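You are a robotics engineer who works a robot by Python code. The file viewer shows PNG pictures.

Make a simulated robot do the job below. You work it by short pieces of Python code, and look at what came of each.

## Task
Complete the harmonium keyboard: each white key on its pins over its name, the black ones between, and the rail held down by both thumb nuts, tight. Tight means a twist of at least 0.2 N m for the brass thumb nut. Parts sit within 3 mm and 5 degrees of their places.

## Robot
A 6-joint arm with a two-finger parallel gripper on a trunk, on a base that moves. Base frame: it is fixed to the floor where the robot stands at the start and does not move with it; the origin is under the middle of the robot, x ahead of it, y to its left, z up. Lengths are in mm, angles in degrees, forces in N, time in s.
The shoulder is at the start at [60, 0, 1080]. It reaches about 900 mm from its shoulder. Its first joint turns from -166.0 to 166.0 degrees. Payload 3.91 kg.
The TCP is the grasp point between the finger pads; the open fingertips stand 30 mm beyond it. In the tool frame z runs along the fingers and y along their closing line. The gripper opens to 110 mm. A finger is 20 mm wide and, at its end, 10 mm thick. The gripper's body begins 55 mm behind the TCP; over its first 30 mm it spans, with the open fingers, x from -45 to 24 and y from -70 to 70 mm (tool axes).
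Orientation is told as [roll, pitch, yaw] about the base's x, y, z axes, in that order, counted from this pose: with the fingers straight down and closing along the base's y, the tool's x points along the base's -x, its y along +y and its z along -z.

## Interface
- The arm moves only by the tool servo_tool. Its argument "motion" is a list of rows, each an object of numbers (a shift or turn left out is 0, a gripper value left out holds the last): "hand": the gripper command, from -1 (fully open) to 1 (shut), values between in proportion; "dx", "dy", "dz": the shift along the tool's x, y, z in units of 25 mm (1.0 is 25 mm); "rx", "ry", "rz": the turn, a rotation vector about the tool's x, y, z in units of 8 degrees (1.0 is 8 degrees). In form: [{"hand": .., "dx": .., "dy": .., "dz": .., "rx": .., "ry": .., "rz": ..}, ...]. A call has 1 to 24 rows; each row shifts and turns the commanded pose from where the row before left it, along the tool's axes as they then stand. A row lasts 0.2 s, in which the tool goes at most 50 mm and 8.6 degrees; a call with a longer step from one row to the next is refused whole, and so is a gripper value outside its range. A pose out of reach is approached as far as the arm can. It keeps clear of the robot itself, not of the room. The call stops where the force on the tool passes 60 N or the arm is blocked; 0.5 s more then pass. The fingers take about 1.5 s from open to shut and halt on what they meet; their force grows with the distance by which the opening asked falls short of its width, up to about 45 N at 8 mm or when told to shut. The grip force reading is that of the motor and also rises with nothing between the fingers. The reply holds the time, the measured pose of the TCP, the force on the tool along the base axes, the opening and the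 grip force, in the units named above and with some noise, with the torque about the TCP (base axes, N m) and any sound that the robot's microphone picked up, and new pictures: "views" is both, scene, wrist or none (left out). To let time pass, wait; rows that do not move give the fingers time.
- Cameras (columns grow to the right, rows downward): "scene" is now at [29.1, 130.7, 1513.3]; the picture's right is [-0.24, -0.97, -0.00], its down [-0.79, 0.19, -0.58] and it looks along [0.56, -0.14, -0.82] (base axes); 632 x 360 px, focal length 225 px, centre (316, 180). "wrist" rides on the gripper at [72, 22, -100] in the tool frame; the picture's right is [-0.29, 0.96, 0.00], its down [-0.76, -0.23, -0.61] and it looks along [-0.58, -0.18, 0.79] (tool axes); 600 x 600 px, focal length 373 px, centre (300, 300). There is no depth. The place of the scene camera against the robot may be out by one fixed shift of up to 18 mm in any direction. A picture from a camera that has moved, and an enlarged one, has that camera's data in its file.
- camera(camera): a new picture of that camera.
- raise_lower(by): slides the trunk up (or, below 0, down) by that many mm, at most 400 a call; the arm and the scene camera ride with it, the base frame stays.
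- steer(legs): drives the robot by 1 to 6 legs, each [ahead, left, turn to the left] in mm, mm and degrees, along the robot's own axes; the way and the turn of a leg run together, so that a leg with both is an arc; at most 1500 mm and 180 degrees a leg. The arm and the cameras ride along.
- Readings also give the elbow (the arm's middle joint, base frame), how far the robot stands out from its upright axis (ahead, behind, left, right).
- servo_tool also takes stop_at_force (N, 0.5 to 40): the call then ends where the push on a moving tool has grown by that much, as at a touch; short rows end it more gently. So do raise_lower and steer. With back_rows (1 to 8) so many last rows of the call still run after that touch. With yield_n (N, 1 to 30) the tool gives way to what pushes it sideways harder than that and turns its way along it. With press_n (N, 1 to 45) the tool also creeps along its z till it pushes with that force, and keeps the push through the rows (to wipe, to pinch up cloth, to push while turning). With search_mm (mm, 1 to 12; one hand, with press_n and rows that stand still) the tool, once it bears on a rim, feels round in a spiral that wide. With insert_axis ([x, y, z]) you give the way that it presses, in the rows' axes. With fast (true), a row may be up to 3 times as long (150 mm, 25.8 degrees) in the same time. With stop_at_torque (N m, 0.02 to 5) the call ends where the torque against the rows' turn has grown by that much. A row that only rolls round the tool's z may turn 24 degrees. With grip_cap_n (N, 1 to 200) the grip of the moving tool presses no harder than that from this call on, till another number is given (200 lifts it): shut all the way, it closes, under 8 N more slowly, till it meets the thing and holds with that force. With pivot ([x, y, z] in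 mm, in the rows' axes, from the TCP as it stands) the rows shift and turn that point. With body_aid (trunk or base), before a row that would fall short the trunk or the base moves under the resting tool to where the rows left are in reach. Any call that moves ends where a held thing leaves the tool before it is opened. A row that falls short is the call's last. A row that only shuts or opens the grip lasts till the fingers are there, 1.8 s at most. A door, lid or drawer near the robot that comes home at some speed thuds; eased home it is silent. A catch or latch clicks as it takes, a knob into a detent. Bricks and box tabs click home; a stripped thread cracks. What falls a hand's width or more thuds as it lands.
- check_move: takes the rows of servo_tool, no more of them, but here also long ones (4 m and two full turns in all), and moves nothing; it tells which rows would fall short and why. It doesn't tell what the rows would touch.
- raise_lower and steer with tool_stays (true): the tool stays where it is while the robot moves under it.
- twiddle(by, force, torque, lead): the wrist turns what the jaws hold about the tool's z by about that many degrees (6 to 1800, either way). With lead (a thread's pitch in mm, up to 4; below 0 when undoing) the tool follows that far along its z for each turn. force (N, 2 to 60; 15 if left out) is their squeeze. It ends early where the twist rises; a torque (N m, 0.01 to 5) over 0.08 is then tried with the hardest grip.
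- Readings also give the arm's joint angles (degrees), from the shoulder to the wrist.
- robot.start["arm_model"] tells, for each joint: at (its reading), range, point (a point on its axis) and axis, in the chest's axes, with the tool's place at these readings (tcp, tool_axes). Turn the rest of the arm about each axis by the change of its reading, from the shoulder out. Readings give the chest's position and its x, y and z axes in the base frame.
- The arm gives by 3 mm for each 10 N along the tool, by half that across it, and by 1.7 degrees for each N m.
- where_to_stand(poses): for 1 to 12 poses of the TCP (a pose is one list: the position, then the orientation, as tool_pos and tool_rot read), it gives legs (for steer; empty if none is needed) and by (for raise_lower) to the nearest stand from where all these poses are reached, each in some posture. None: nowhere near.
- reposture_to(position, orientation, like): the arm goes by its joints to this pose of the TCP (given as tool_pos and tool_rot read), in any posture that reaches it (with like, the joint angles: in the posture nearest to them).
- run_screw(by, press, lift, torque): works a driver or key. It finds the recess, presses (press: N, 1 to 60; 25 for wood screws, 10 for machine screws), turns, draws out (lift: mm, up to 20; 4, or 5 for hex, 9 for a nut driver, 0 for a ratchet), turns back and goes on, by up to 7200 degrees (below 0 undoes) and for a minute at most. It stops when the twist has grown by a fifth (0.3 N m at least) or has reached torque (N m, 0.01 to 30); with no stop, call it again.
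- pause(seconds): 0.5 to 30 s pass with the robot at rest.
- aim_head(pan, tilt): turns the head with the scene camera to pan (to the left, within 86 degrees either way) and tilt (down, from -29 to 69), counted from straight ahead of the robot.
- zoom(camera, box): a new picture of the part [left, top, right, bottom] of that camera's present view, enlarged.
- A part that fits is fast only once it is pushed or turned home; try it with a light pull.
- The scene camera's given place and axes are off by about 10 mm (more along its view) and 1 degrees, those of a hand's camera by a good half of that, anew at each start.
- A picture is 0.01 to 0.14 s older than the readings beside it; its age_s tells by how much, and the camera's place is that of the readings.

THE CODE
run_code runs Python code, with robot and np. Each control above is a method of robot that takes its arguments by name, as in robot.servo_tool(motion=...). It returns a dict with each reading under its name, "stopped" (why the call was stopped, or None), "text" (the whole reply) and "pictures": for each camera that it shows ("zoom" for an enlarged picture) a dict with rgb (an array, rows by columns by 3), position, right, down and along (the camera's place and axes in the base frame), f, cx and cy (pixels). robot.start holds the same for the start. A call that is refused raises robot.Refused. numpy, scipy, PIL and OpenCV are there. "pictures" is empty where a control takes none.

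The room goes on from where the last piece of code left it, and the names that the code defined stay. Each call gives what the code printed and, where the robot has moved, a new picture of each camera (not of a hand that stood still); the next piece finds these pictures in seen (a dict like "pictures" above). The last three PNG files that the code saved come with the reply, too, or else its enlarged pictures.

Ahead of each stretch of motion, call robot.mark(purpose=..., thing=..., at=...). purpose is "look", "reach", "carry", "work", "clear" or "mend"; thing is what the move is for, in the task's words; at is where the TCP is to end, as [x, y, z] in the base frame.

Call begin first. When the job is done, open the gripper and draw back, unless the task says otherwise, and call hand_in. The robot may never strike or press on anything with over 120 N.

Request:
begin()

```text
The code runs in /workdir/runs/start0.
t: 0.0
tool_pos: [299.1, -328.8, 1153.4]
tool_rot: [0.0, 0.1, -0.1]
ft_force: [1.1, 0.1, 0.1]
wrist_torque: [0.02, -0.03, 0.0]
finger_gap: 110.0
grasp_force: 0.0
joint angles: [54.0, 17.1, 0.0, 81.2, 0.0, 81.6, -53.9]
elbow: [106.6, -62.0, 1437.5]
trunk travel left (down, up): [-520.0, 70.0]
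robot x, y, heading: [3.3, -4.1, 0.1]
stands out: [353.0, 296.0, 296.0, 399.0]
chest position: [0.3, -0.3, 1080.6]
chest axes: [[1.0, 0.0, -0.0002], [0.0, 1.0, 0.0002], [0.0002, -0.0002, 1.0]]
head pan, tilt: [-13.8, 54.7]
at 0 s; pictures: scene, wrist
```

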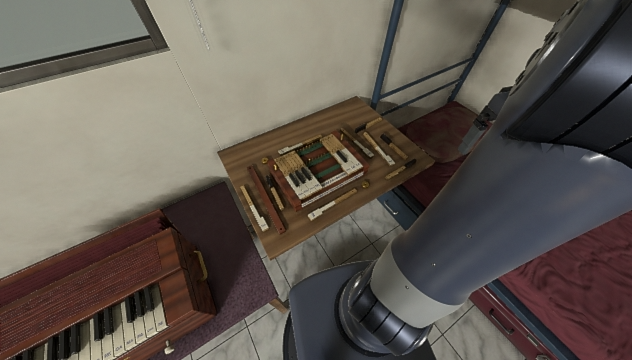

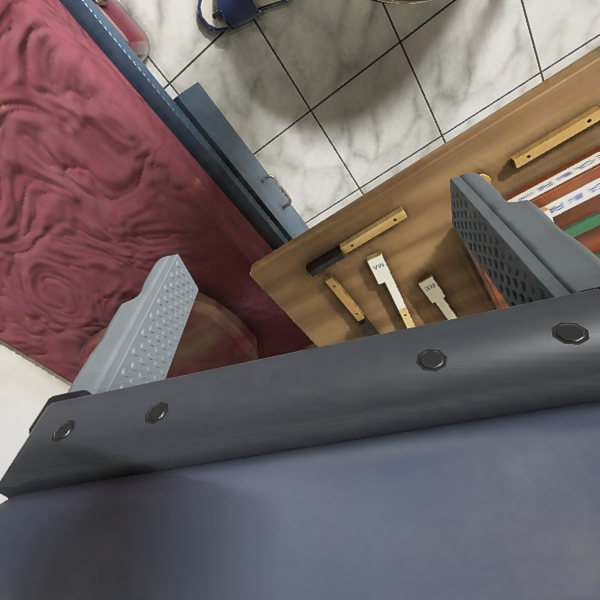

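```python
import numpy as np, json
from PIL import Image
print(robot.start.keys())
print(robot.start['arm_model'])
for k,v in robot.start['pictures'].items():
    print(k,{a:b for a,b in v.items() if a!='rgb'})
z=robot.zoom(camera='scene',box=[210,90,440,260])
print(z['text'])
print({a:b for a,b in z['pictures']['zoom'].items() if a!='rgb'}, z['pictures']['zoom']['rgb'].shape)
z=robot.zoom(camera='scene',box=[265,125,375,215])
```

```text
dict_keys(['stopped', 'text', 't', 'tool_pos', 'tool_rot', 'ft_force', 'wrist_torque', 'finger_gap', 'grasp_force', 'joint angles', 'elbow', 'trunk travel left (down, up)', 'robot x, y, heading', 'stands out', 'chest position', 'chest axes', 'head pan, tilt', 'pictures', 'arm_model'])
{'at': [53.98, 17.11, 0.0, 81.24, -0.01, 81.65, -53.95], 'range': [[-164.0, 164.0], [-84.0, 118.0], [0.0, 0.0], [2.0, 152.0], [-164.0, 164.0], [-115.0, 115.0], [-172.0, 172.0]], 'point': [[59.8, 0.2, -165.5], [59.8, 0.2, 0.2], [78.7, -25.8, 104.5], [105.9, -63.1, 356.9], [165.9, -145.7, 311.6], [298.8, -328.5, 278.5], [298.8, -328.6, 208.5]], 'axis': [[0.0002, -0.0002, -1.0], [0.8088, 0.588, 0.0], [0.0, 0.0, 0.0], [0.8088, 0.588, 0.0], [0.5818, -0.8003, -0.1449], [0.8088, 0.5881, -0.0001], [0.0001, -0.0003, -1.0]], 'slides': [False, False, False, False, False, False, False], 'tcp': [298.8, -328.6, 73.5], 'tool_axes': [[-1.0, 0.0005, -0.0001], [0.0005, 1.0, -0.0003], [0.0001, -0.0003, -1.0]]}
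scene {'position': array([  29.1,  130.7, 1513.3]), 'right': array([-2.383e-01, -9.712e-01, -1.000e-04]), 'down': array([-0.7926,  0.1945, -0.5779]), 'along': array([ 0.5613, -0.1376, -0.8161]), 'f': 225.0, 'cx': 316.0, 'cy': 180.0, 'age_s': 0.041}
wrist {'position': array([ 227.9, -307.8, 1253.5]), 'right': array([ 2.914e-01,  9.566e-01, -5.000e-04]), 'down': array([ 0.7595, -0.231 ,  0.6082]), 'along': array([ 0.5816, -0.1776, -0.7938]), 'f': 373.4, 'cx': 300.0, 'cy': 300.0, 'age_s': 0.037}
2.12 times; it has an f, cx and cy of its own
{'position': array([  29.1,  130.7, 1513.3]), 'right': array([-2.383e-01, -9.712e-01, -1.000e-04]), 'down': array([-0.7926,  0.1945, -0.5779]), 'along': array([ 0.5613, -0.1376, -0.8161]), 'f': 476.4, 'cx': 296.9, 'cy': 190.6, 'age_s': 0.041} (360, 632, 3)
at 0 s; pictures: 002_zoom.png, 003_zoom.png
```

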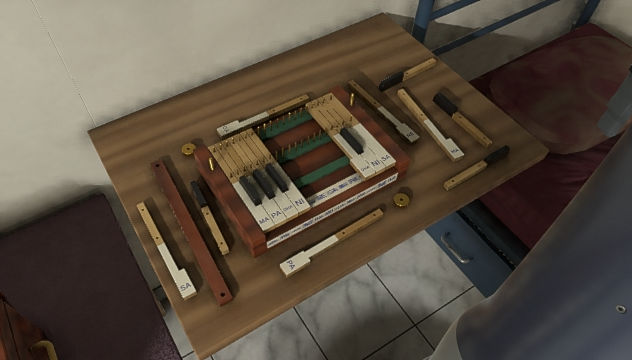

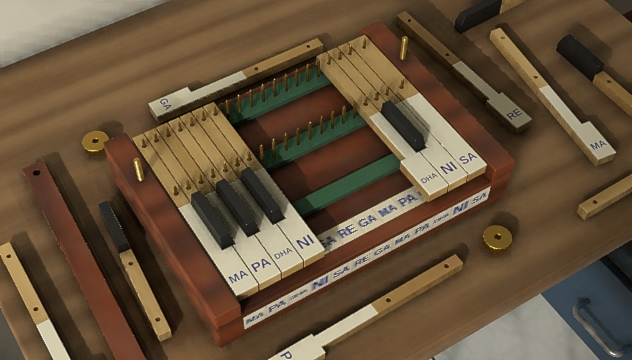

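```python
import cv2
def caminfo(p): return {a:b for a,b in p.items() if a!='rgb'}
def mosaic(camera, box, scale=6):
    # returns a pinhole picture composed of zooms
    l,t,r,b=box
    W,H=(632,360) if camera=='scene' else (600,600)
    cx0,cy0=W/2,H/2
    w,h=W/scale,H/scale
    out=np.zeros((int((b-t)*scale),int((r-l)*scale),3),np.uint8)
    nx=int(np.ceil((r-l)/(w-2))); ny=int(np.ceil((b-t)/(h-2)))
    xs=np.linspace(l,r-w,nx) if nx>1 else [l]
    ys=np.linspace(t,b-h,ny) if ny>1 else [t]
    base=None
    for x in xs:
        for y in ys:
            p=robot.zoom(camera=camera,box=[float(x),float(y),float(x+w),float(y+h)])['pictures']['zoom']
            if base is None:
                f0=225.0 if camera=='scene' else 373.4
                base=dict(caminfo(p)); base['f']=f0*scale; base['cx']=(cx0-l)*scale; base['cy']=(cy0-t)*scale
            s=base['f']/p['f']
            M=np.array([[s,0,base['cx']-s*p['cx']+0.5*s-0.5],[0,s,base['cy']-s*p['cy']+0.5*s-0.5]])
            im=cv2.warpAffine(p['rgb'],M,(out.shape[1],out.shape[0]),flags=cv2.INTER_LINEAR,borderMode=cv2.BORDER_REPLICATE)
            m=cv2.warpAffine(np.ones(p['rgb'].shape[:2],np.uint8),M,(out.shape[1],out.shape[0]),flags=cv2.INTER_NEAREST)
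            out[m>0]=im[m>0]
    base['rgb']=out
    return base
M0=mosaic('scene',[210,90,440,262])
print(caminfo(M0),M0['rgb'].shape)
Image.fromarray(M0['rgb']).save('m0.png')
```

```text
{'position': array([  29.1,  130.7, 1513.3]), 'right': array([-2.383e-01, -9.712e-01, -1.000e-04]), 'down': array([-0.7926,  0.1945, -0.5779]), 'along': array([ 0.5613, -0.1376, -0.8161]), 'f': 1350.0, 'cx': 636.0, 'cy': 540.0, 'age_s': 0.041} (1032, 1380, 3)
at 0 s; pictures: m0.png
```

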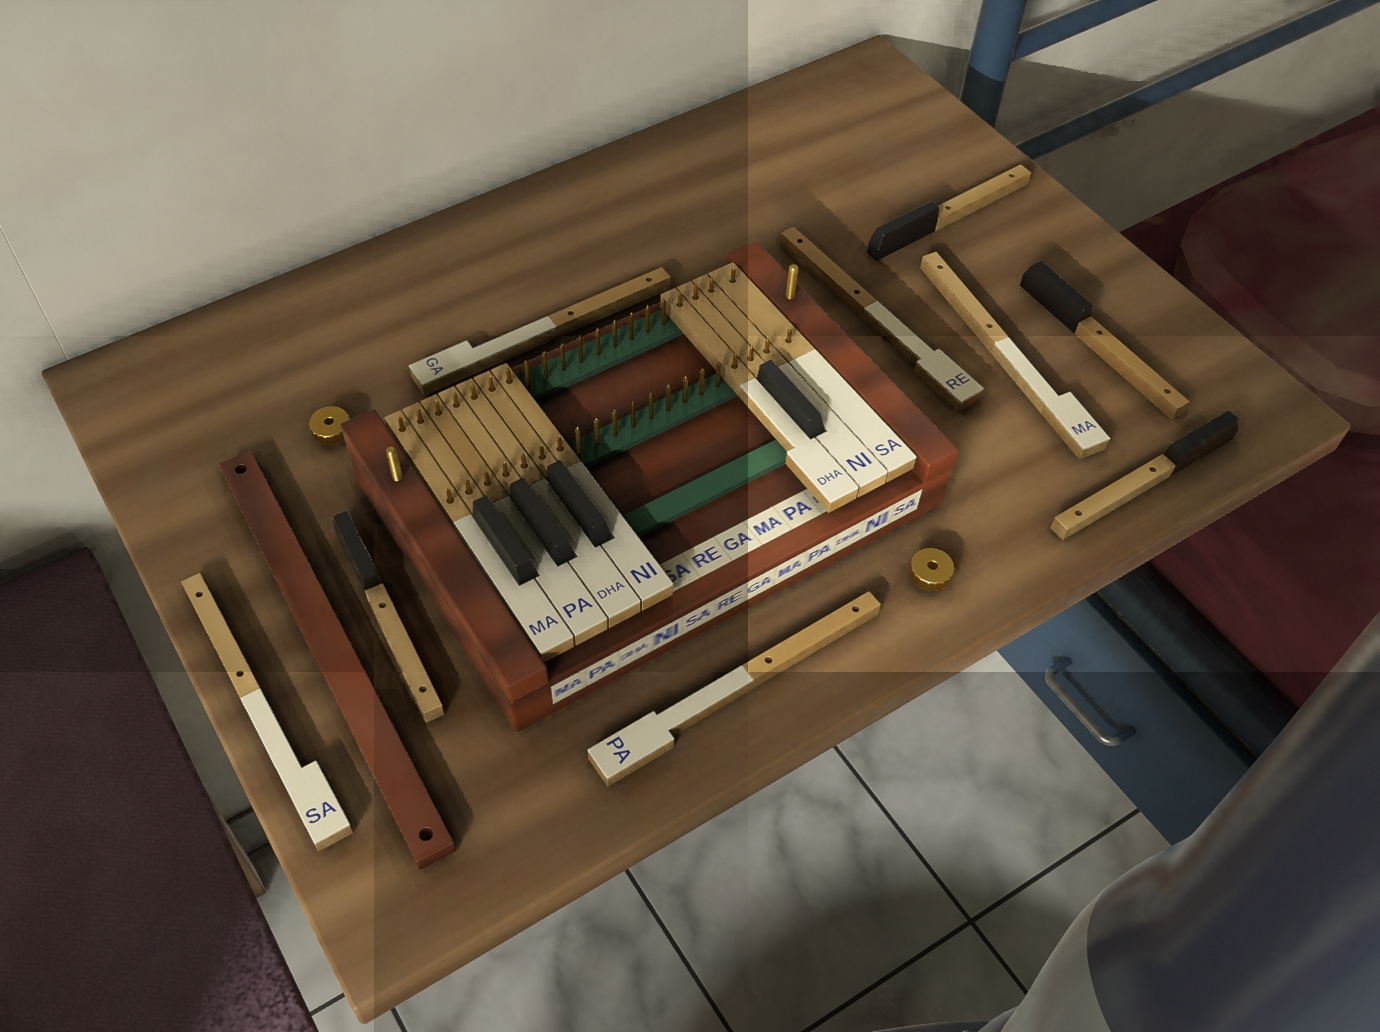

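```python
W0=mosaic('wrist',[240,40,600,360],scale=3)
print(caminfo(W0),W0['rgb'].shape)
Image.fromarray(W0['rgb']).save('w0.png')
```

```text
{'position': array([ 227.9, -307.8, 1253.5]), 'right': array([ 2.914e-01,  9.566e-01, -5.000e-04]), 'down': array([ 0.7595, -0.231 ,  0.6082]), 'along': array([ 0.5816, -0.1776, -0.7938]), 'f': 1120.1999999999998, 'cx': 180.0, 'cy': 780.0, 'age_s': 0.037} (960, 1080, 3)
at 0 s; pictures: w0.png
```

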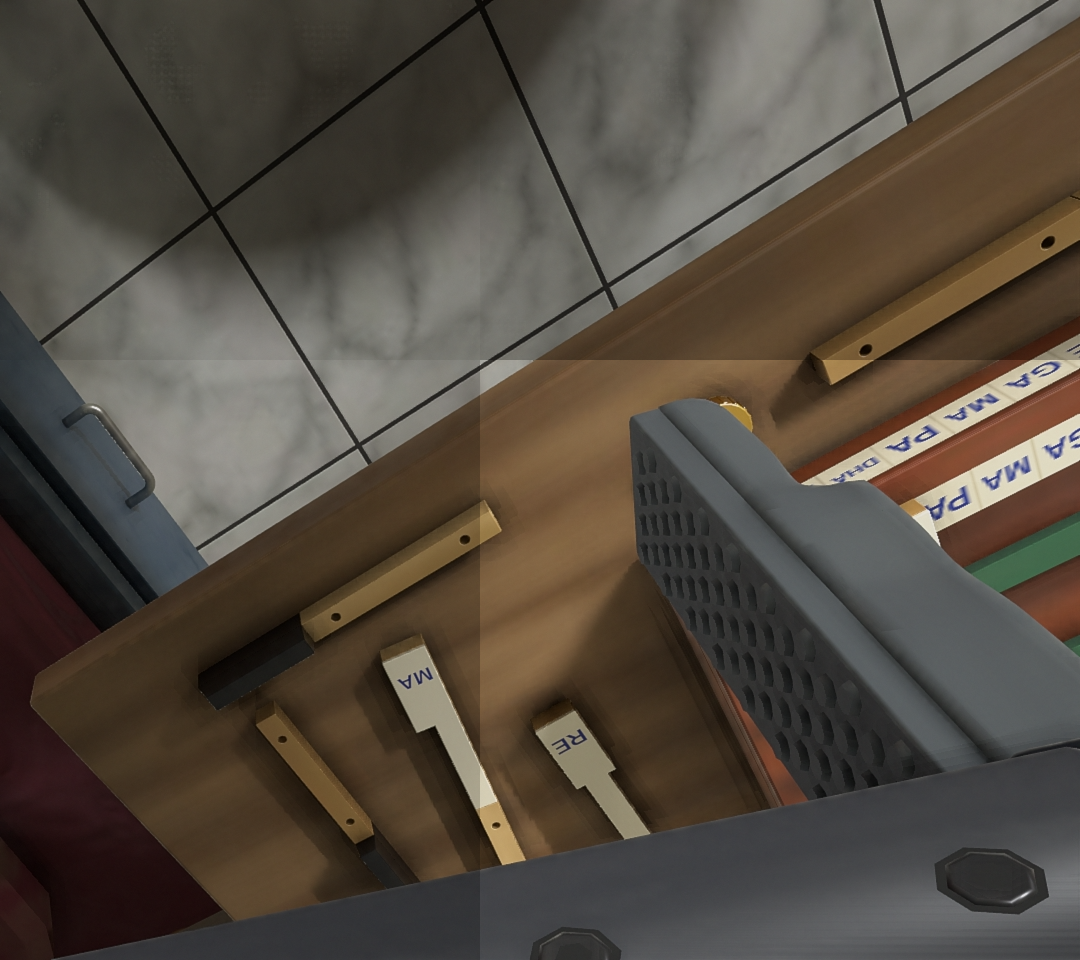

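```python
def ray(p,u,v):
    d=np.array(p['along'])+np.array(p['right'])*(u-p['cx'])/p['f']+np.array(p['down'])*(v-p['cy'])/p['f']
    return np.array(p['position'],float),d/np.linalg.norm(d)
def onz(p,u,v,z):
    o,d=ray(p,u,v); return o+d*(z-o[2])/d[2]
def proj(p,X):
    X=np.asarray(X,float)-p['position']
    z=X@p['along']
    return np.stack([p['cx']+p['f']*(X@p['right'])/z,p['cy']+p['f']*(X@p['down'])/z],-1)
def tri(obs):
    A=np.zeros((3,3));b=np.zeros(3);rs=[]
    for p,u,v in obs:
        o,d=ray(p,u,v);P=np.eye(3)-np.outer(d,d);A+=P;b+=P@o;rs.append((o,P))
    X=np.linalg.solve(A,b)
    return X,[round(float(np.linalg.norm(P@(X-o))),2) for o,P in rs]
pairs=[((1078,513),(465,539)),((1153,469),(336,617)),((1169,394),(283,739)),((1099,335),(350,821)),((989,325),(496,824)),((855,609),(866,350)),((768,660),(1048,242))]
for a,b in pairs:
    X,e=tri([(M0,*a),(W0,*b)]);print(X.round(1),e)
```

```text
[ 449.4 -255.8  836.6] [0.41, 0.41]
[ 465.9 -312.8  842.9] [0.12, 0.12]
[ 517.3 -348.2  847.3] [0.35, 0.35]
[ 579.8 -329.8  841.3] [2.12, 2.12]
[ 608.6 -262.6  836.5] [3.74, 3.74]
[ 422.1 -101.2  825.7] [0.82, 0.82]
[402.4 -40.7 822.7] [0.97, 0.97]
at 0 s; pictures: none, as the robot has not moved
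```

```python
def ortho(p,z,xr,yr,s=2.0,grid=50,ang=0,origin=(0,0)):
    # image up = +x', left = +y'
    xs=np.arange(xr[1],xr[0],-1/s); ys=np.arange(yr[1],yr[0],-1/s)
    Y,X=np.meshgrid(ys,xs)
    c,sn=np.cos(np.radians(ang)),np.sin(np.radians(ang))
    P=np.stack([origin[0]+c*X-sn*Y,origin[1]+sn*X+c*Y,np.full_like(X,z)],-1)
    uv=proj(p,P).astype(np.float32)-0.5
    im=cv2.remap(p['rgb'],uv[...,0],uv[...,1],cv2.INTER_CUBIC)
    im=np.ascontiguousarray(im)
    if grid:
        for x in np.arange(np.ceil(xr[0]/grid)*grid,xr[1],grid):
            r=int(round((xr[1]-x)*s)); im[min(r,im.shape[0]-1),::4]=(0,255,255); cv2.putText(im,str(int(x)),(2,r-2),0,0.45,(0,255,255),1)
        for y in np.arange(np.ceil(yr[0]/grid)*grid,yr[1],grid):
            cc=int(round((yr[1]-y)*s)); im[::4,min(cc,im.shape[1]-1)]=(0,255,255); cv2.putText(im,str(int(y)),(cc+2,12),0,0.45,(0,255,255),1)
    return im
Image.fromarray(ortho(M0,835,(280,850),(-480,320),s=1.8)).save('o0.png')
```

```text
at 0 s; pictures: o0.png
```

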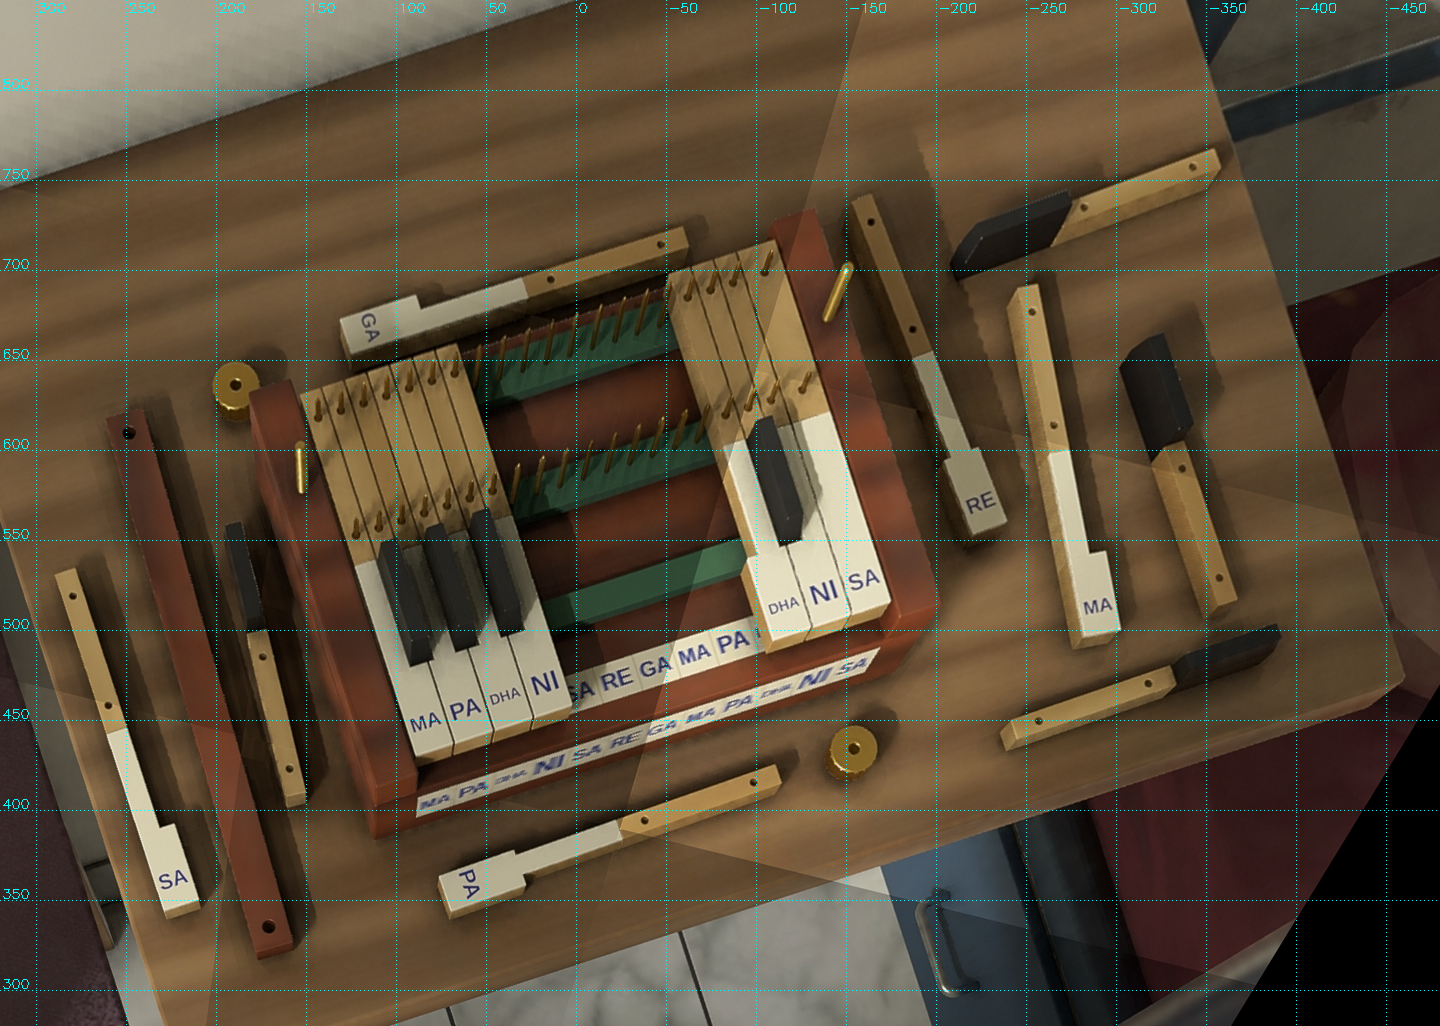

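```python
poses=[[488,270,855,0,0,19],[697,-175,855,0,0,21],[645,-259,855,0,0,12],[705,-15,855,0,0,-73],[405,-68,855,0,0,-70],
[455,167,855,0,0,-166.6],[746,-312,855,0,0,-67],[560,-347,855,0,0,-162],[460,-287,855,0,0,110],[635,190,855,0,0,17],[433,-154,855,0,0,17],[746,-312,950,0,0,-67]]
r=robot.where_to_stand(poses=poses);print(r['text'])
import inspect
print([m for m in dir(robot) if not m.startswith('_')])
```

```text
legs: None
by: None
['Refused', 'start']
at 0 s; pictures: scene, wrist
```

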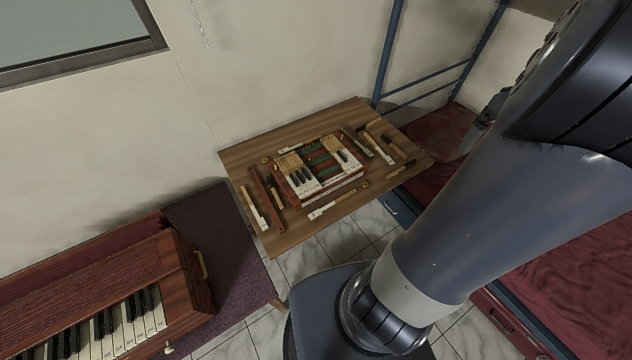

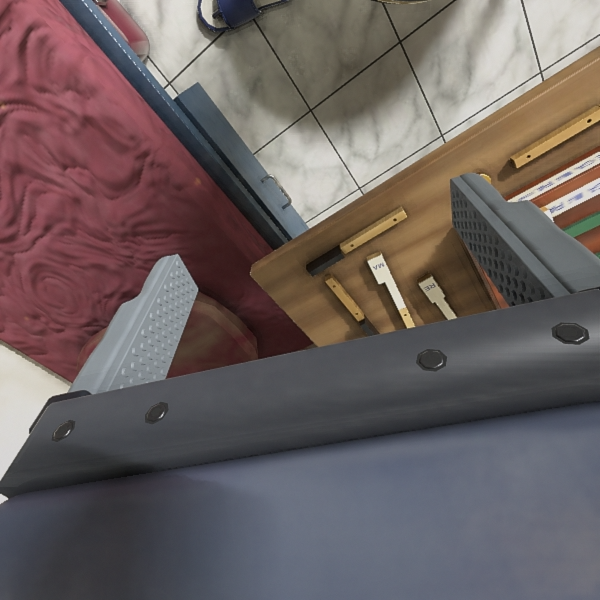

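```python
from scipy.spatial.transform import Rotation as Rot
from scipy.optimize import least_squares
AM=robot.start['arm_model']
def fk(q,chest=np.array([0,0,1080.])):
    R=np.eye(3);t=np.zeros(3)
    for i in range(7):
        ax=np.array(AM['axis'][i])
        if np.linalg.norm(ax)<0.5: continue
        Ri=Rot.from_rotvec(ax/np.linalg.norm(ax)*np.radians(q[i]-AM['at'][i])).as_matrix()
        p=np.array(AM['point'][i]); ti=p-Ri@p
        t=R@ti+t; R=R@Ri
    return R@np.array(AM['tcp'])+t+chest, R@np.array(AM['tool_axes']).T
R0=np.diag([-1.,1,-1])
def RofT(rpy): return Rot.from_euler('xyz',rpy,degrees=True).as_matrix()@R0
def rpyof(R): return Rot.from_matrix(R@R0.T).as_euler('xyz',degrees=True)
def ik(p,rpy,chest=np.array([0,0,1080.]),q0=None):
    Rt=RofT(rpy)
    idx=[0,1,3,4,5,6]
    if q0 is None:
        j1=-np.degrees(np.arctan2(p[1]-chest[1],p[0]-chest[0]-60))
        j7=(-rpy[2]-j1+180)%360-180
        q0=np.array([j1,40,0,70,0,70,j7])
    def f(x):
        q=np.zeros(7);q[idx]=x
        P,R=fk(q,chest)
        return np.r_[P-p,200*Rot.from_matrix(R@Rt.T).as_rotvec()]
    lo=np.array([AM['range'][i][0] for i in idx]);hi=np.array([AM['range'][i][1] for i in idx])
    s=least_squares(f,np.clip(np.array(q0)[idx],lo+.1,hi-.1),bounds=(lo,hi))
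    return s.x.round(1),round(float(np.linalg.norm(s.fun)),1)
for P in poses:
    r=robot.where_to_stand(poses=[P])
    print(P,r['text'].replace('\n',' '),ik(np.array(P[:3]),P[3:]))
```

```text
[488, 270, 855, 0, 0, 19] legs: [] by: 0.0 (array([-32.2,  55.3,  78. ,   0. ,  46.7,  13.2]), 0.0)
[697, -175, 855, 0, 0, 21] legs: [] by: 0.0 (array([ 15.4,  77.5,  29.8,   0. ,  72.8, -36.4]), 0.0)
[645, -259, 855, 0, 0, 12] legs: [] by: 0.0 (array([ 23.9,  73.2,  38.8,   0. ,  68. , -35.9]), 0.0)
[705, -15, 855, 0, 0, -73] legs: [] by: 0.0 (array([ 1.4, 74.2, 36.7,  0. , 69.1, 71.6]), 0.0)
[405, -68, 855, 0, 0, -70] legs: [] by: 0.0 (array([ 11.2,  42. , 110.1,   0. ,  27.9,  58.8]), 0.0)
[455, 167, 855, 0, 0, -166.6] legs: [] by: 0.0 (array([ -22.9,   48. ,   95. ,    0. ,   37.1, -170.5]), 0.0)
[746, -312, 855, 0, 0, -67] legs: None by: None (array([24.5, 90.8,  2. ,  0. , 79.3, 42.5]), 38.7)
[560, -347, 855, 0, 0, -162] legs: [] by: 0.0 (array([ 34.8,  68. ,  50. ,   0. ,  62. , 127.2]), 0.0)
[460, -287, 855, 0, 0, 110] legs: [] by: 0.0 (array([  35.7,   53.9,   81.1,   -0. ,   45. , -145.7]), 0.0)
[635, 190, 855, 0, 0, 17] legs: [] by: 0.0 (array([-18.3,  67.5,  51. ,   0. ,  61.4,   1.3]), 0.0)
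[433, -154, 855, 0, 0, 17] legs: [] by: 0.0 (array([ 22.4,  45.9, 100. ,   0. ,  34.1, -39.5]), 0.0)
[746, -312, 950, 0, 0, -67] legs: None by: None (array([24.5, 83.3,  2. ,  0. , 86.3, 42.5]), 41.0)
at 0 s; pictures: scene, wrist
```

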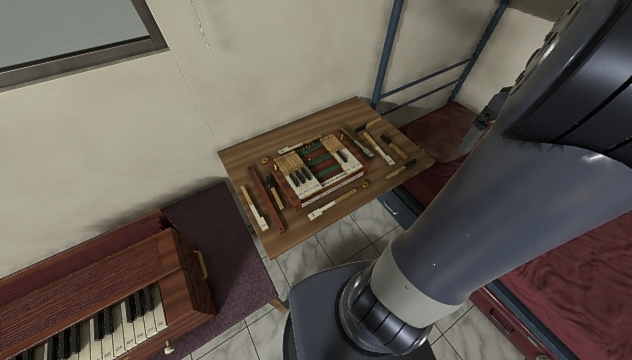

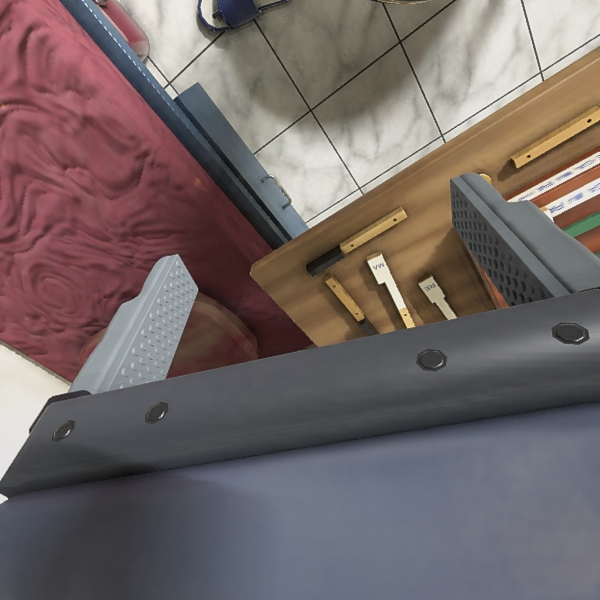

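```python
F0=mosaic('scene',[180,120,632,360],scale=3)
Image.fromarray(F0['rgb']).save('f0.png')
for P in [[720,-250,855,0,0,-67],[730,-275,855,0,0,-67],[735,-290,855,0,0,-67],[746,-312,855,0,0,113],[800,0,855,0,0,0],[780,0,855,0,0,0],[600,-500,855,0,0,0],[500,600,855,0,0,0]]:
    r=robot.where_to_stand(poses=[P])
    print(P,r['text'].replace('\n',' '),ik(np.array(P[:3]),P[3:]))
```

```text
[720, -250, 855, 0, 0, -67] legs: None by: None (array([20.8, 90.7,  2. ,  0. , 86.2, 46.2]), 5.2)
[730, -275, 855, 0, 0, -67] legs: None by: None (array([22.3, 90.7,  2. ,  0. , 83.6, 44.7]), 18.1)
[735, -290, 855, 0, 0, -67] legs: None by: None (array([23.3, 90.7,  2. ,  0. , 82.1, 43.7]), 25.4)
[746, -312, 855, 0, 0, 113] legs: None by: None (array([  24.5,   90.8,    2. ,    0. ,   79.3, -137.5]), 38.7)
[800, 0, 855, 0, 0, 0] legs: None by: None (array([ 0. , 90.7,  2. ,  0. , 81.3, -0. ]), 29.1)
[780, 0, 855, 0, 0, 0] legs: None by: None (array([ 0. , 90.7,  2. ,  0. , 84.2, -0. ]), 15.1)
[600, -500, 855, 0, 0, 0] legs: None by: None (array([ 42.8,  90.7,   2. ,  -0. ,  81.9, -42.8]), 26.3)
[500, 600, 855, 0, 0, 0] legs: [[-75.0, 525.0, 0.0]] by: 0.0 (array([-53.7,  90.7,   2. ,   0. ,  80.8,  53.7]), 31.7)
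at 0 s; pictures: scene, wrist, f0.png
```

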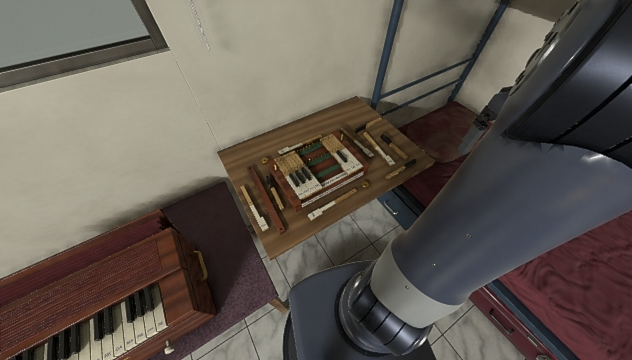

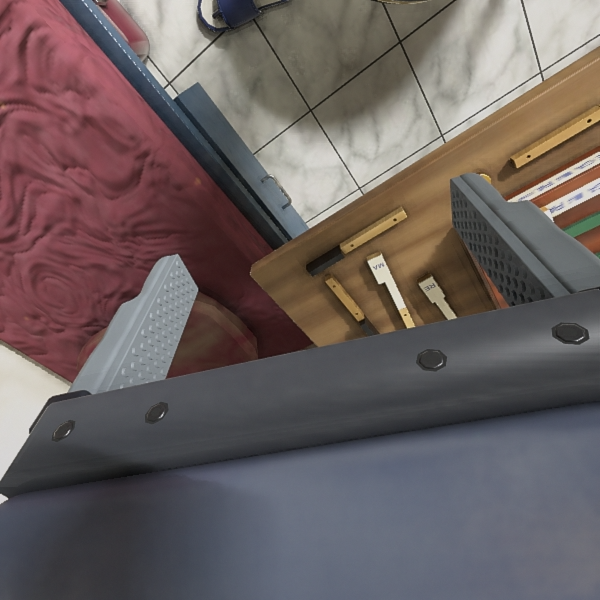

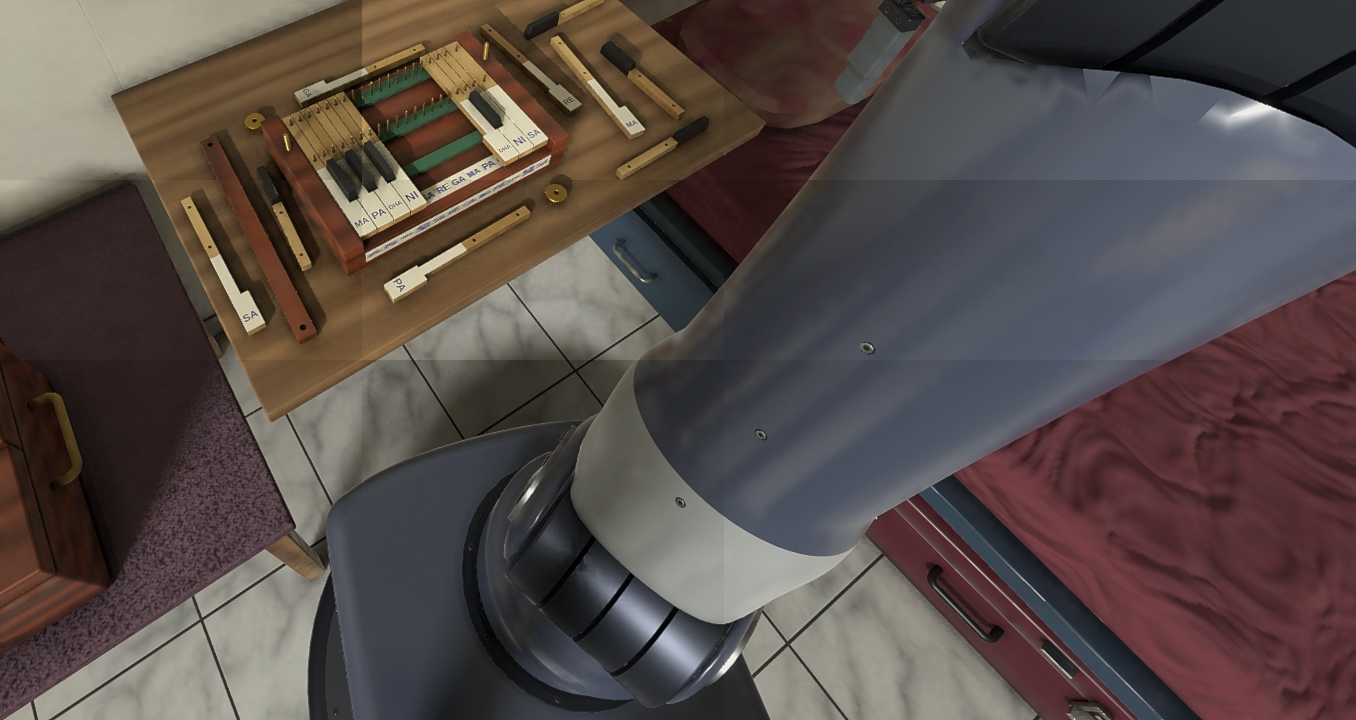

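```python
for nm,uv,z in [('bench leg foot',(320,578),0),('bench corner',(296,525),450),('bench corner',(296,525),400),('blue trunk floor',(592,238),0),('blue trunk floor2',(674,330),0),('red trunk floor',(868,535),0),('red trunk floor2',(1035,718),0),('plate corner',(328,515),880),('plate front',(480,432),880),('plate front',(580,421),880),('base edge',(309,660),250),('base edge',(330,570),250),('table fl',(272,415),822),('table fr',(765,124),822),('table bl',(112,94),822)]:
    print(nm,z,onz(F0,*uv,z).round(0))
im=ortho(F0,0,(-400,1000),(-900,700),s=0.7,grid=100)
cv2.circle(im,(int(700*.7),int(1000*.7)),int(296*.7),(255,0,0),1)
Image.fromarray(im).save('f1.png')
```

```text
bench leg foot 0 [193. 266.   0.]
bench corner 450 [216. 248. 450.]
bench corner 400 [225. 254. 400.]
blue trunk floor 0 [ 778. -543.    0.]
blue trunk floor2 0 [ 496. -634.   -0.]
red trunk floor 0 [   5. -811.    0.]
red trunk floor2 0 [-317. -918.    0.]
plate corner 880 [142. 173. 880.]
plate front 880 [176.  27. 880.]
plate front 880 [164. -65. 880.]
base edge 250 [ 63. 278. 250.]
base edge 250 [173. 226. 250.]
table fl 822 [256. 216. 822.]
table fr 822 [ 480. -470.  822.]
table bl 822 [743. 376. 822.]
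at 0 s; pictures: f1.png
```

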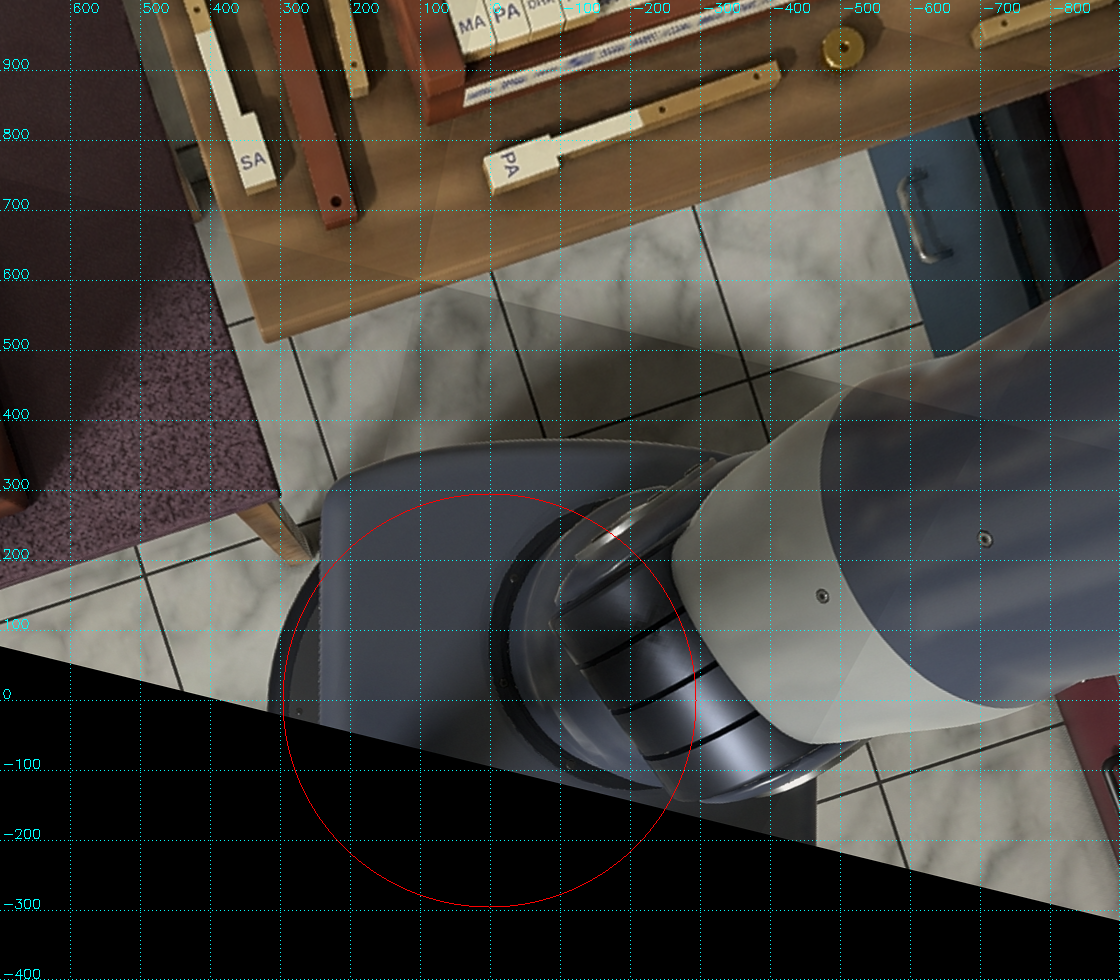

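```python
W1=mosaic('wrist',[90,0,490,200],scale=3)
Image.fromarray(W1['rgb']).save('w1.png')
ws=robot.start['pictures']['wrist']
for uv in [(290,5),(260,15),(215,35),(198,10),(400,4),(380,0),(440,0)]:
    print(uv,onz(ws,*uv,20).round(0),onz(ws,*uv,200).round(0))
```

```text
(290, 5) [ 203. -328.   20.] [ 206. -325.  200.]
(260, 15) [ 199. -410.   20.] [ 203. -395.  200.]
(215, 35) [ 204. -541.   20.] [ 207. -507.  200.]
(198, 10) [ 142. -561.   20.] [ 155. -524.  200.]
(400, 4) [284. -55.  20.] [275. -92. 200.]
(380, 0) [ 260. -103.   20.] [ 256. -133.  200.]
(440, 0) [305.  45.  20.] [294.  -7. 200.]
at 0 s; pictures: w1.png
```

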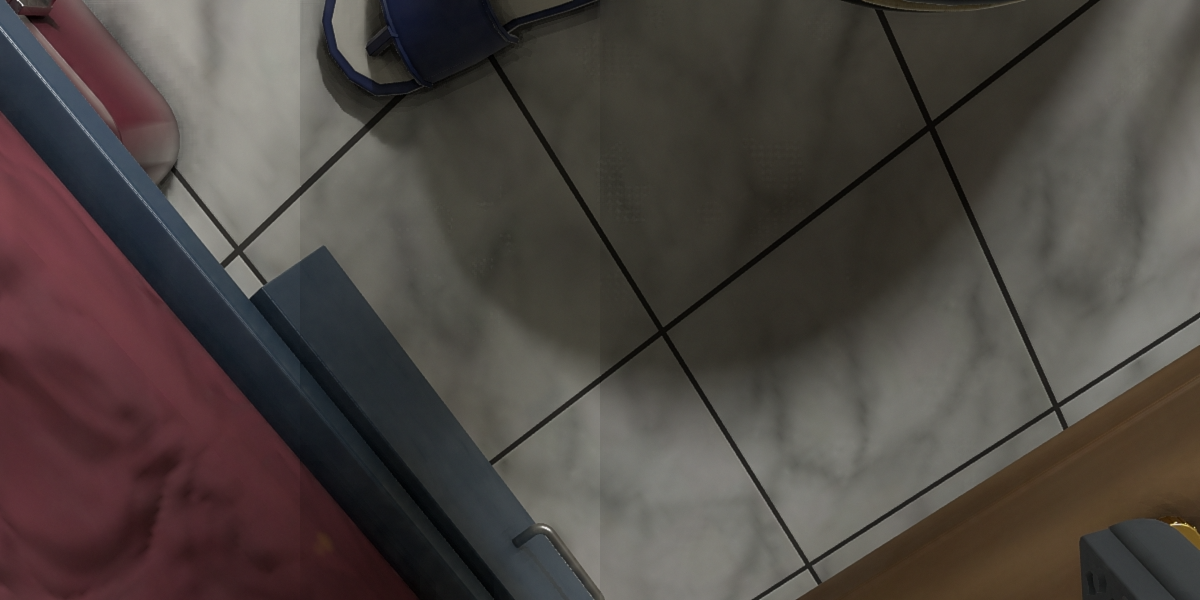

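```python
robot.mark(purpose='reach',thing='keys on the table (a stand that reaches them all)',at=[361,-349,1153])
r=robot.steer(legs=[[62,-20,0]])
print(r['text'])
M1=mosaic('scene',[200,95,450,285])
Image.fromarray(M1['rgb']).save('m1.png')
print(caminfo(M1))
```

```text
t: 1.3
tool_pos: [361.9, -349.1, 1153.6]
tool_rot: [0.0, 0.1, -0.1]
ft_force: [0.1, 0.1, 0.7]
wrist_torque: [-0.01, -0.04, 0.04]
finger_gap: 110.0
grasp_force: 0.1
joint angles: [54.0, 17.1, 0.0, 81.2, 0.0, 81.7, -53.9]
elbow: [168.2, -86.0, 1435.4]
trunk travel left (down, up): [-520.0, 70.0]
robot x, y, heading: [64.8, -18.7, -0.1]
stands out: [353.0, 296.0, 296.0, 399.0]
chest position: [62.6, -21.0, 1080.8]
chest axes: [[1.0, 0.0, -0.0003], [0.0, 1.0, 0.0002], [0.0003, -0.0002, 1.0]]
head pan, tilt: [-13.8, 54.7]
{'position': array([  91.4,  110.3, 1513.3]), 'right': array([-2.383e-01, -9.712e-01, -2.000e-04]), 'down': array([-0.7926,  0.1945, -0.5779]), 'along': array([ 0.5613, -0.1376, -0.8161]), 'f': 1350.0, 'cx': 696.0, 'cy': 510.0, 'age_s': 0.031}
at 1 s; pictures: scene, wrist, m1.png
```

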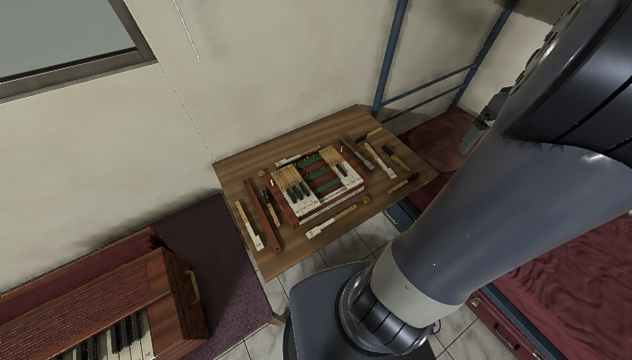

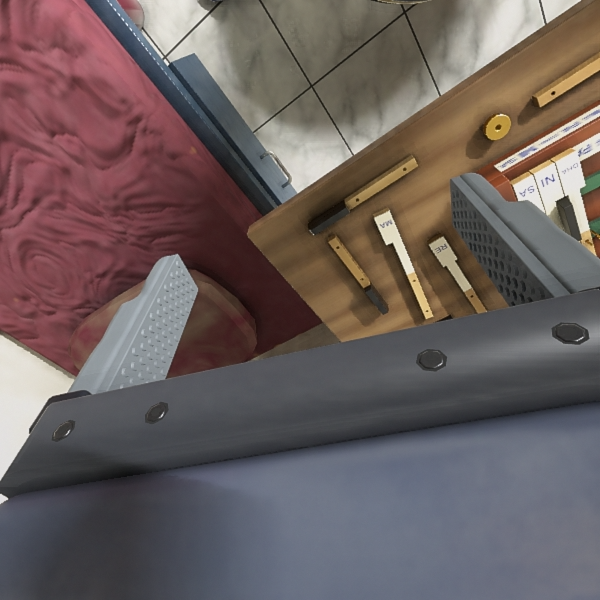

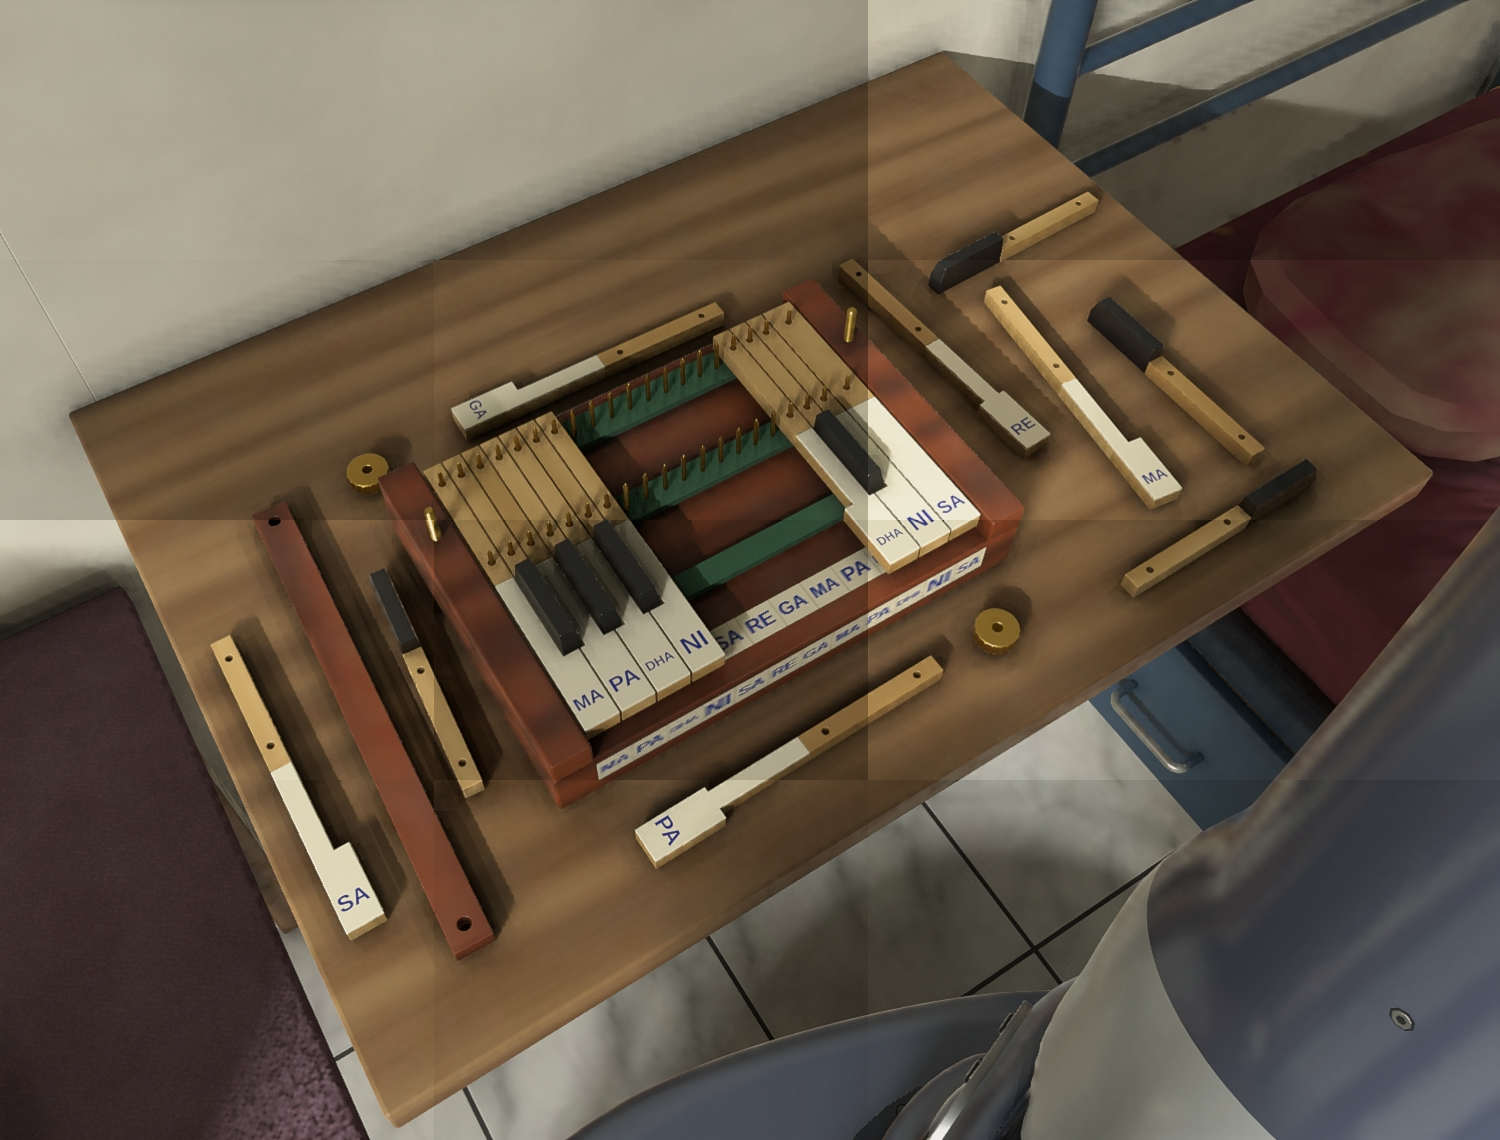

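```python
from scipy.interpolate import CubicSpline, PchipInterpolator
import pickle
VIEWS={}
def readings(n=12):
    P=[];R=[]
    for i in range(n):
        r=robot.camera(camera='wrist')
        p=r['pictures']['wrist']; P.append(p['position']); R.append(np.stack([p['right'],p['down'],p['along']],1))
    return np.array(P),np.array(R),r
P_,R_,r_=readings(4)
print(P_,r_['text'],r_.keys())
W2=mosaic('wrist',[200,0,600,400],scale=3)
VIEWS['W0']=W0;VIEWS['W2']=W2
ST={'p':np.array(r['tool_pos']),'R':RofT([0,0,0]),'hand':-1.0}
def rows_from(poses,hands=None,p0=None,Rs=None):
    p=ST['p'].copy() if p0 is None else p0.copy(); R=ST['R'].copy() if Rs is None else Rs.copy(); rows=[]
    for i,(pn,Rn) in enumerate(poses):
        d=R.T@(pn-p)/25; rv=np.degrees(Rot.from_matrix(R.T@Rn).as_rotvec())/8
        row=dict(dx=float(d[0]),dy=float(d[1]),dz=float(d[2]),rx=float(rv[0]),ry=float(rv[1]),rz=float(rv[2]))
        if hands is not None: row['hand']=float(hands[i])
        rows.append(row); p=pn; R=Rn
    return rows
def plan(wps,vmax=42,wmax=7.8,nmin=2,yaw0=None):
    # wps: list of [x,y,z,yaw] (or [x,y,z,roll,pitch,yaw]); smooth path from the present pose
    e=rpyof(ST['R'])
    W=[np.r_[w[:3],0,0,w[3]] if len(w)==4 else np.array(w,float) for w in wps]
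    y0=e[2] if yaw0 is None else yaw0
    if yaw0 is None: y0=y0+360*np.round((W[0][5]-y0)/360)
    W=np.array([np.r_[ST['p'],e[0],e[1],y0]]+W)
    seg=np.maximum(np.linalg.norm(np.diff(W[:,:3],axis=0),axis=1)/vmax,np.linalg.norm(np.diff(W[:,3:],axis=0),axis=1)/wmax)+1e-6
    s=np.r_[0,np.cumsum(seg)]
    f=PchipInterpolator(s,W,axis=0) if len(W)>2 else (lambda t: W[0]+np.outer(t/s[-1],W[1]-W[0]))
    ss=np.linspace(0,s[-1],2000); D=f(ss)
    c=np.r_[0,np.cumsum(np.maximum(np.linalg.norm(np.diff(D[:,:3],axis=0),axis=1)/vmax,np.linalg.norm(np.diff(D[:,3:],axis=0),axis=1)/wmax)+1e-9)]
    L=c[-1]; n=max(nmin,int(np.ceil(L)))
    while True:
        k=np.arange(n); w=np.minimum(1,np.minimum((k+1)/2.2,(n-k)/2.6))
        if (w/w.sum()*L).max()<=1.0: break
        n+=1
    Q=f(np.interp(np.cumsum(w)/w.sum()*L,c,ss))
    return [(q[:3],RofT(q[3:])) for q in Q]
def gap2hand(g): return 1-2*g/110
def show(r):
    print('t',r['t'],'pos',r['tool_pos'],'rot',r['tool_rot'],'F',r['ft_force'],'T',r['wrist_torque'],'gap',r['finger_gap'],'grip',r['grasp_force'],'stopped',r['stopped'],'q',r['joint angles'])
    ex=[l for l in r['text'].split('\n') if not any(l.startswith(k) for k in ['t:','tool_pos','tool_rot','ft_force','wrist_torque','finger_gap','grasp_force','joint angles','elbow','trunk travel','robot x','stands out','chest','head pan'])]
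    if ex: print('   ',ex)
def go(wps,gap=None,gap_from=0.0,vmax=42,wmax=7.8,nmin=2,yaw0=None,**kw):
    poses=plan(wps,vmax,wmax,nmin,yaw0)
    hands=None
    if gap is not None:
        h=gap2hand(gap); n=len(poses)
        hands=[h if (i+1)>gap_from*n else ST['hand'] for i in range(n)]
        ST['hand']=h
    rows=rows_from(poses,hands)
    for i in range(0,len(rows),24):
        r=robot.servo_tool(motion=rows[i:i+24],**kw)
        if r['stopped']: break
    if r['stopped']:
        ST['p']=np.array(r['tool_pos']);ST['R']=RofT(r['tool_rot'])
    else:
        ST['p'],ST['R']=poses[-1][0].copy(),poses[-1][1].copy()
    ST['last']=r
    print('rows',len(rows),'aim',np.round(poses[-1][0],2),rpyof(poses[-1][1]).round(2));show(r)
    return r
ST['R']=RofT([0,0.07,-0.07])
robot.mark(purpose='reach',thing='white key SA',at=[488,270,860])
r=go([[455,-150,1075,6]])
W3=mosaic('wrist',[0,0,600,400],scale=3);VIEWS['W3']=W3
Image.fromarray(W3['rgb']).save('w3.png')
```

```text
[[ 289.8 -327.1 1252.7]
 [ 289.8 -327.1 1252.7]
 [ 289.8 -327.1 1252.7]
 [ 289.8 -327.1 1252.7]] taken dict_keys(['stopped', 'text', 'taken', 'pictures'])
rows 8 aim [ 455. -150. 1075.] [0. 0. 6.]
t 3.3 pos [455.7, -147.3, 1075.6] rot [-0.2, -0.1, 5.7] F [0.3, 0.8, -0.1] T [0.0, 0.01, 0.01] gap 110.0 grip 0.1 stopped None q [21.1, 14.0, 0.0, 99.2, -0.1, 66.8, -26.8]
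    ["joints allow a turn about the tool's z of: [200.0, -140.0]"]
at 3 s; pictures: scene, wrist, w3.png
```

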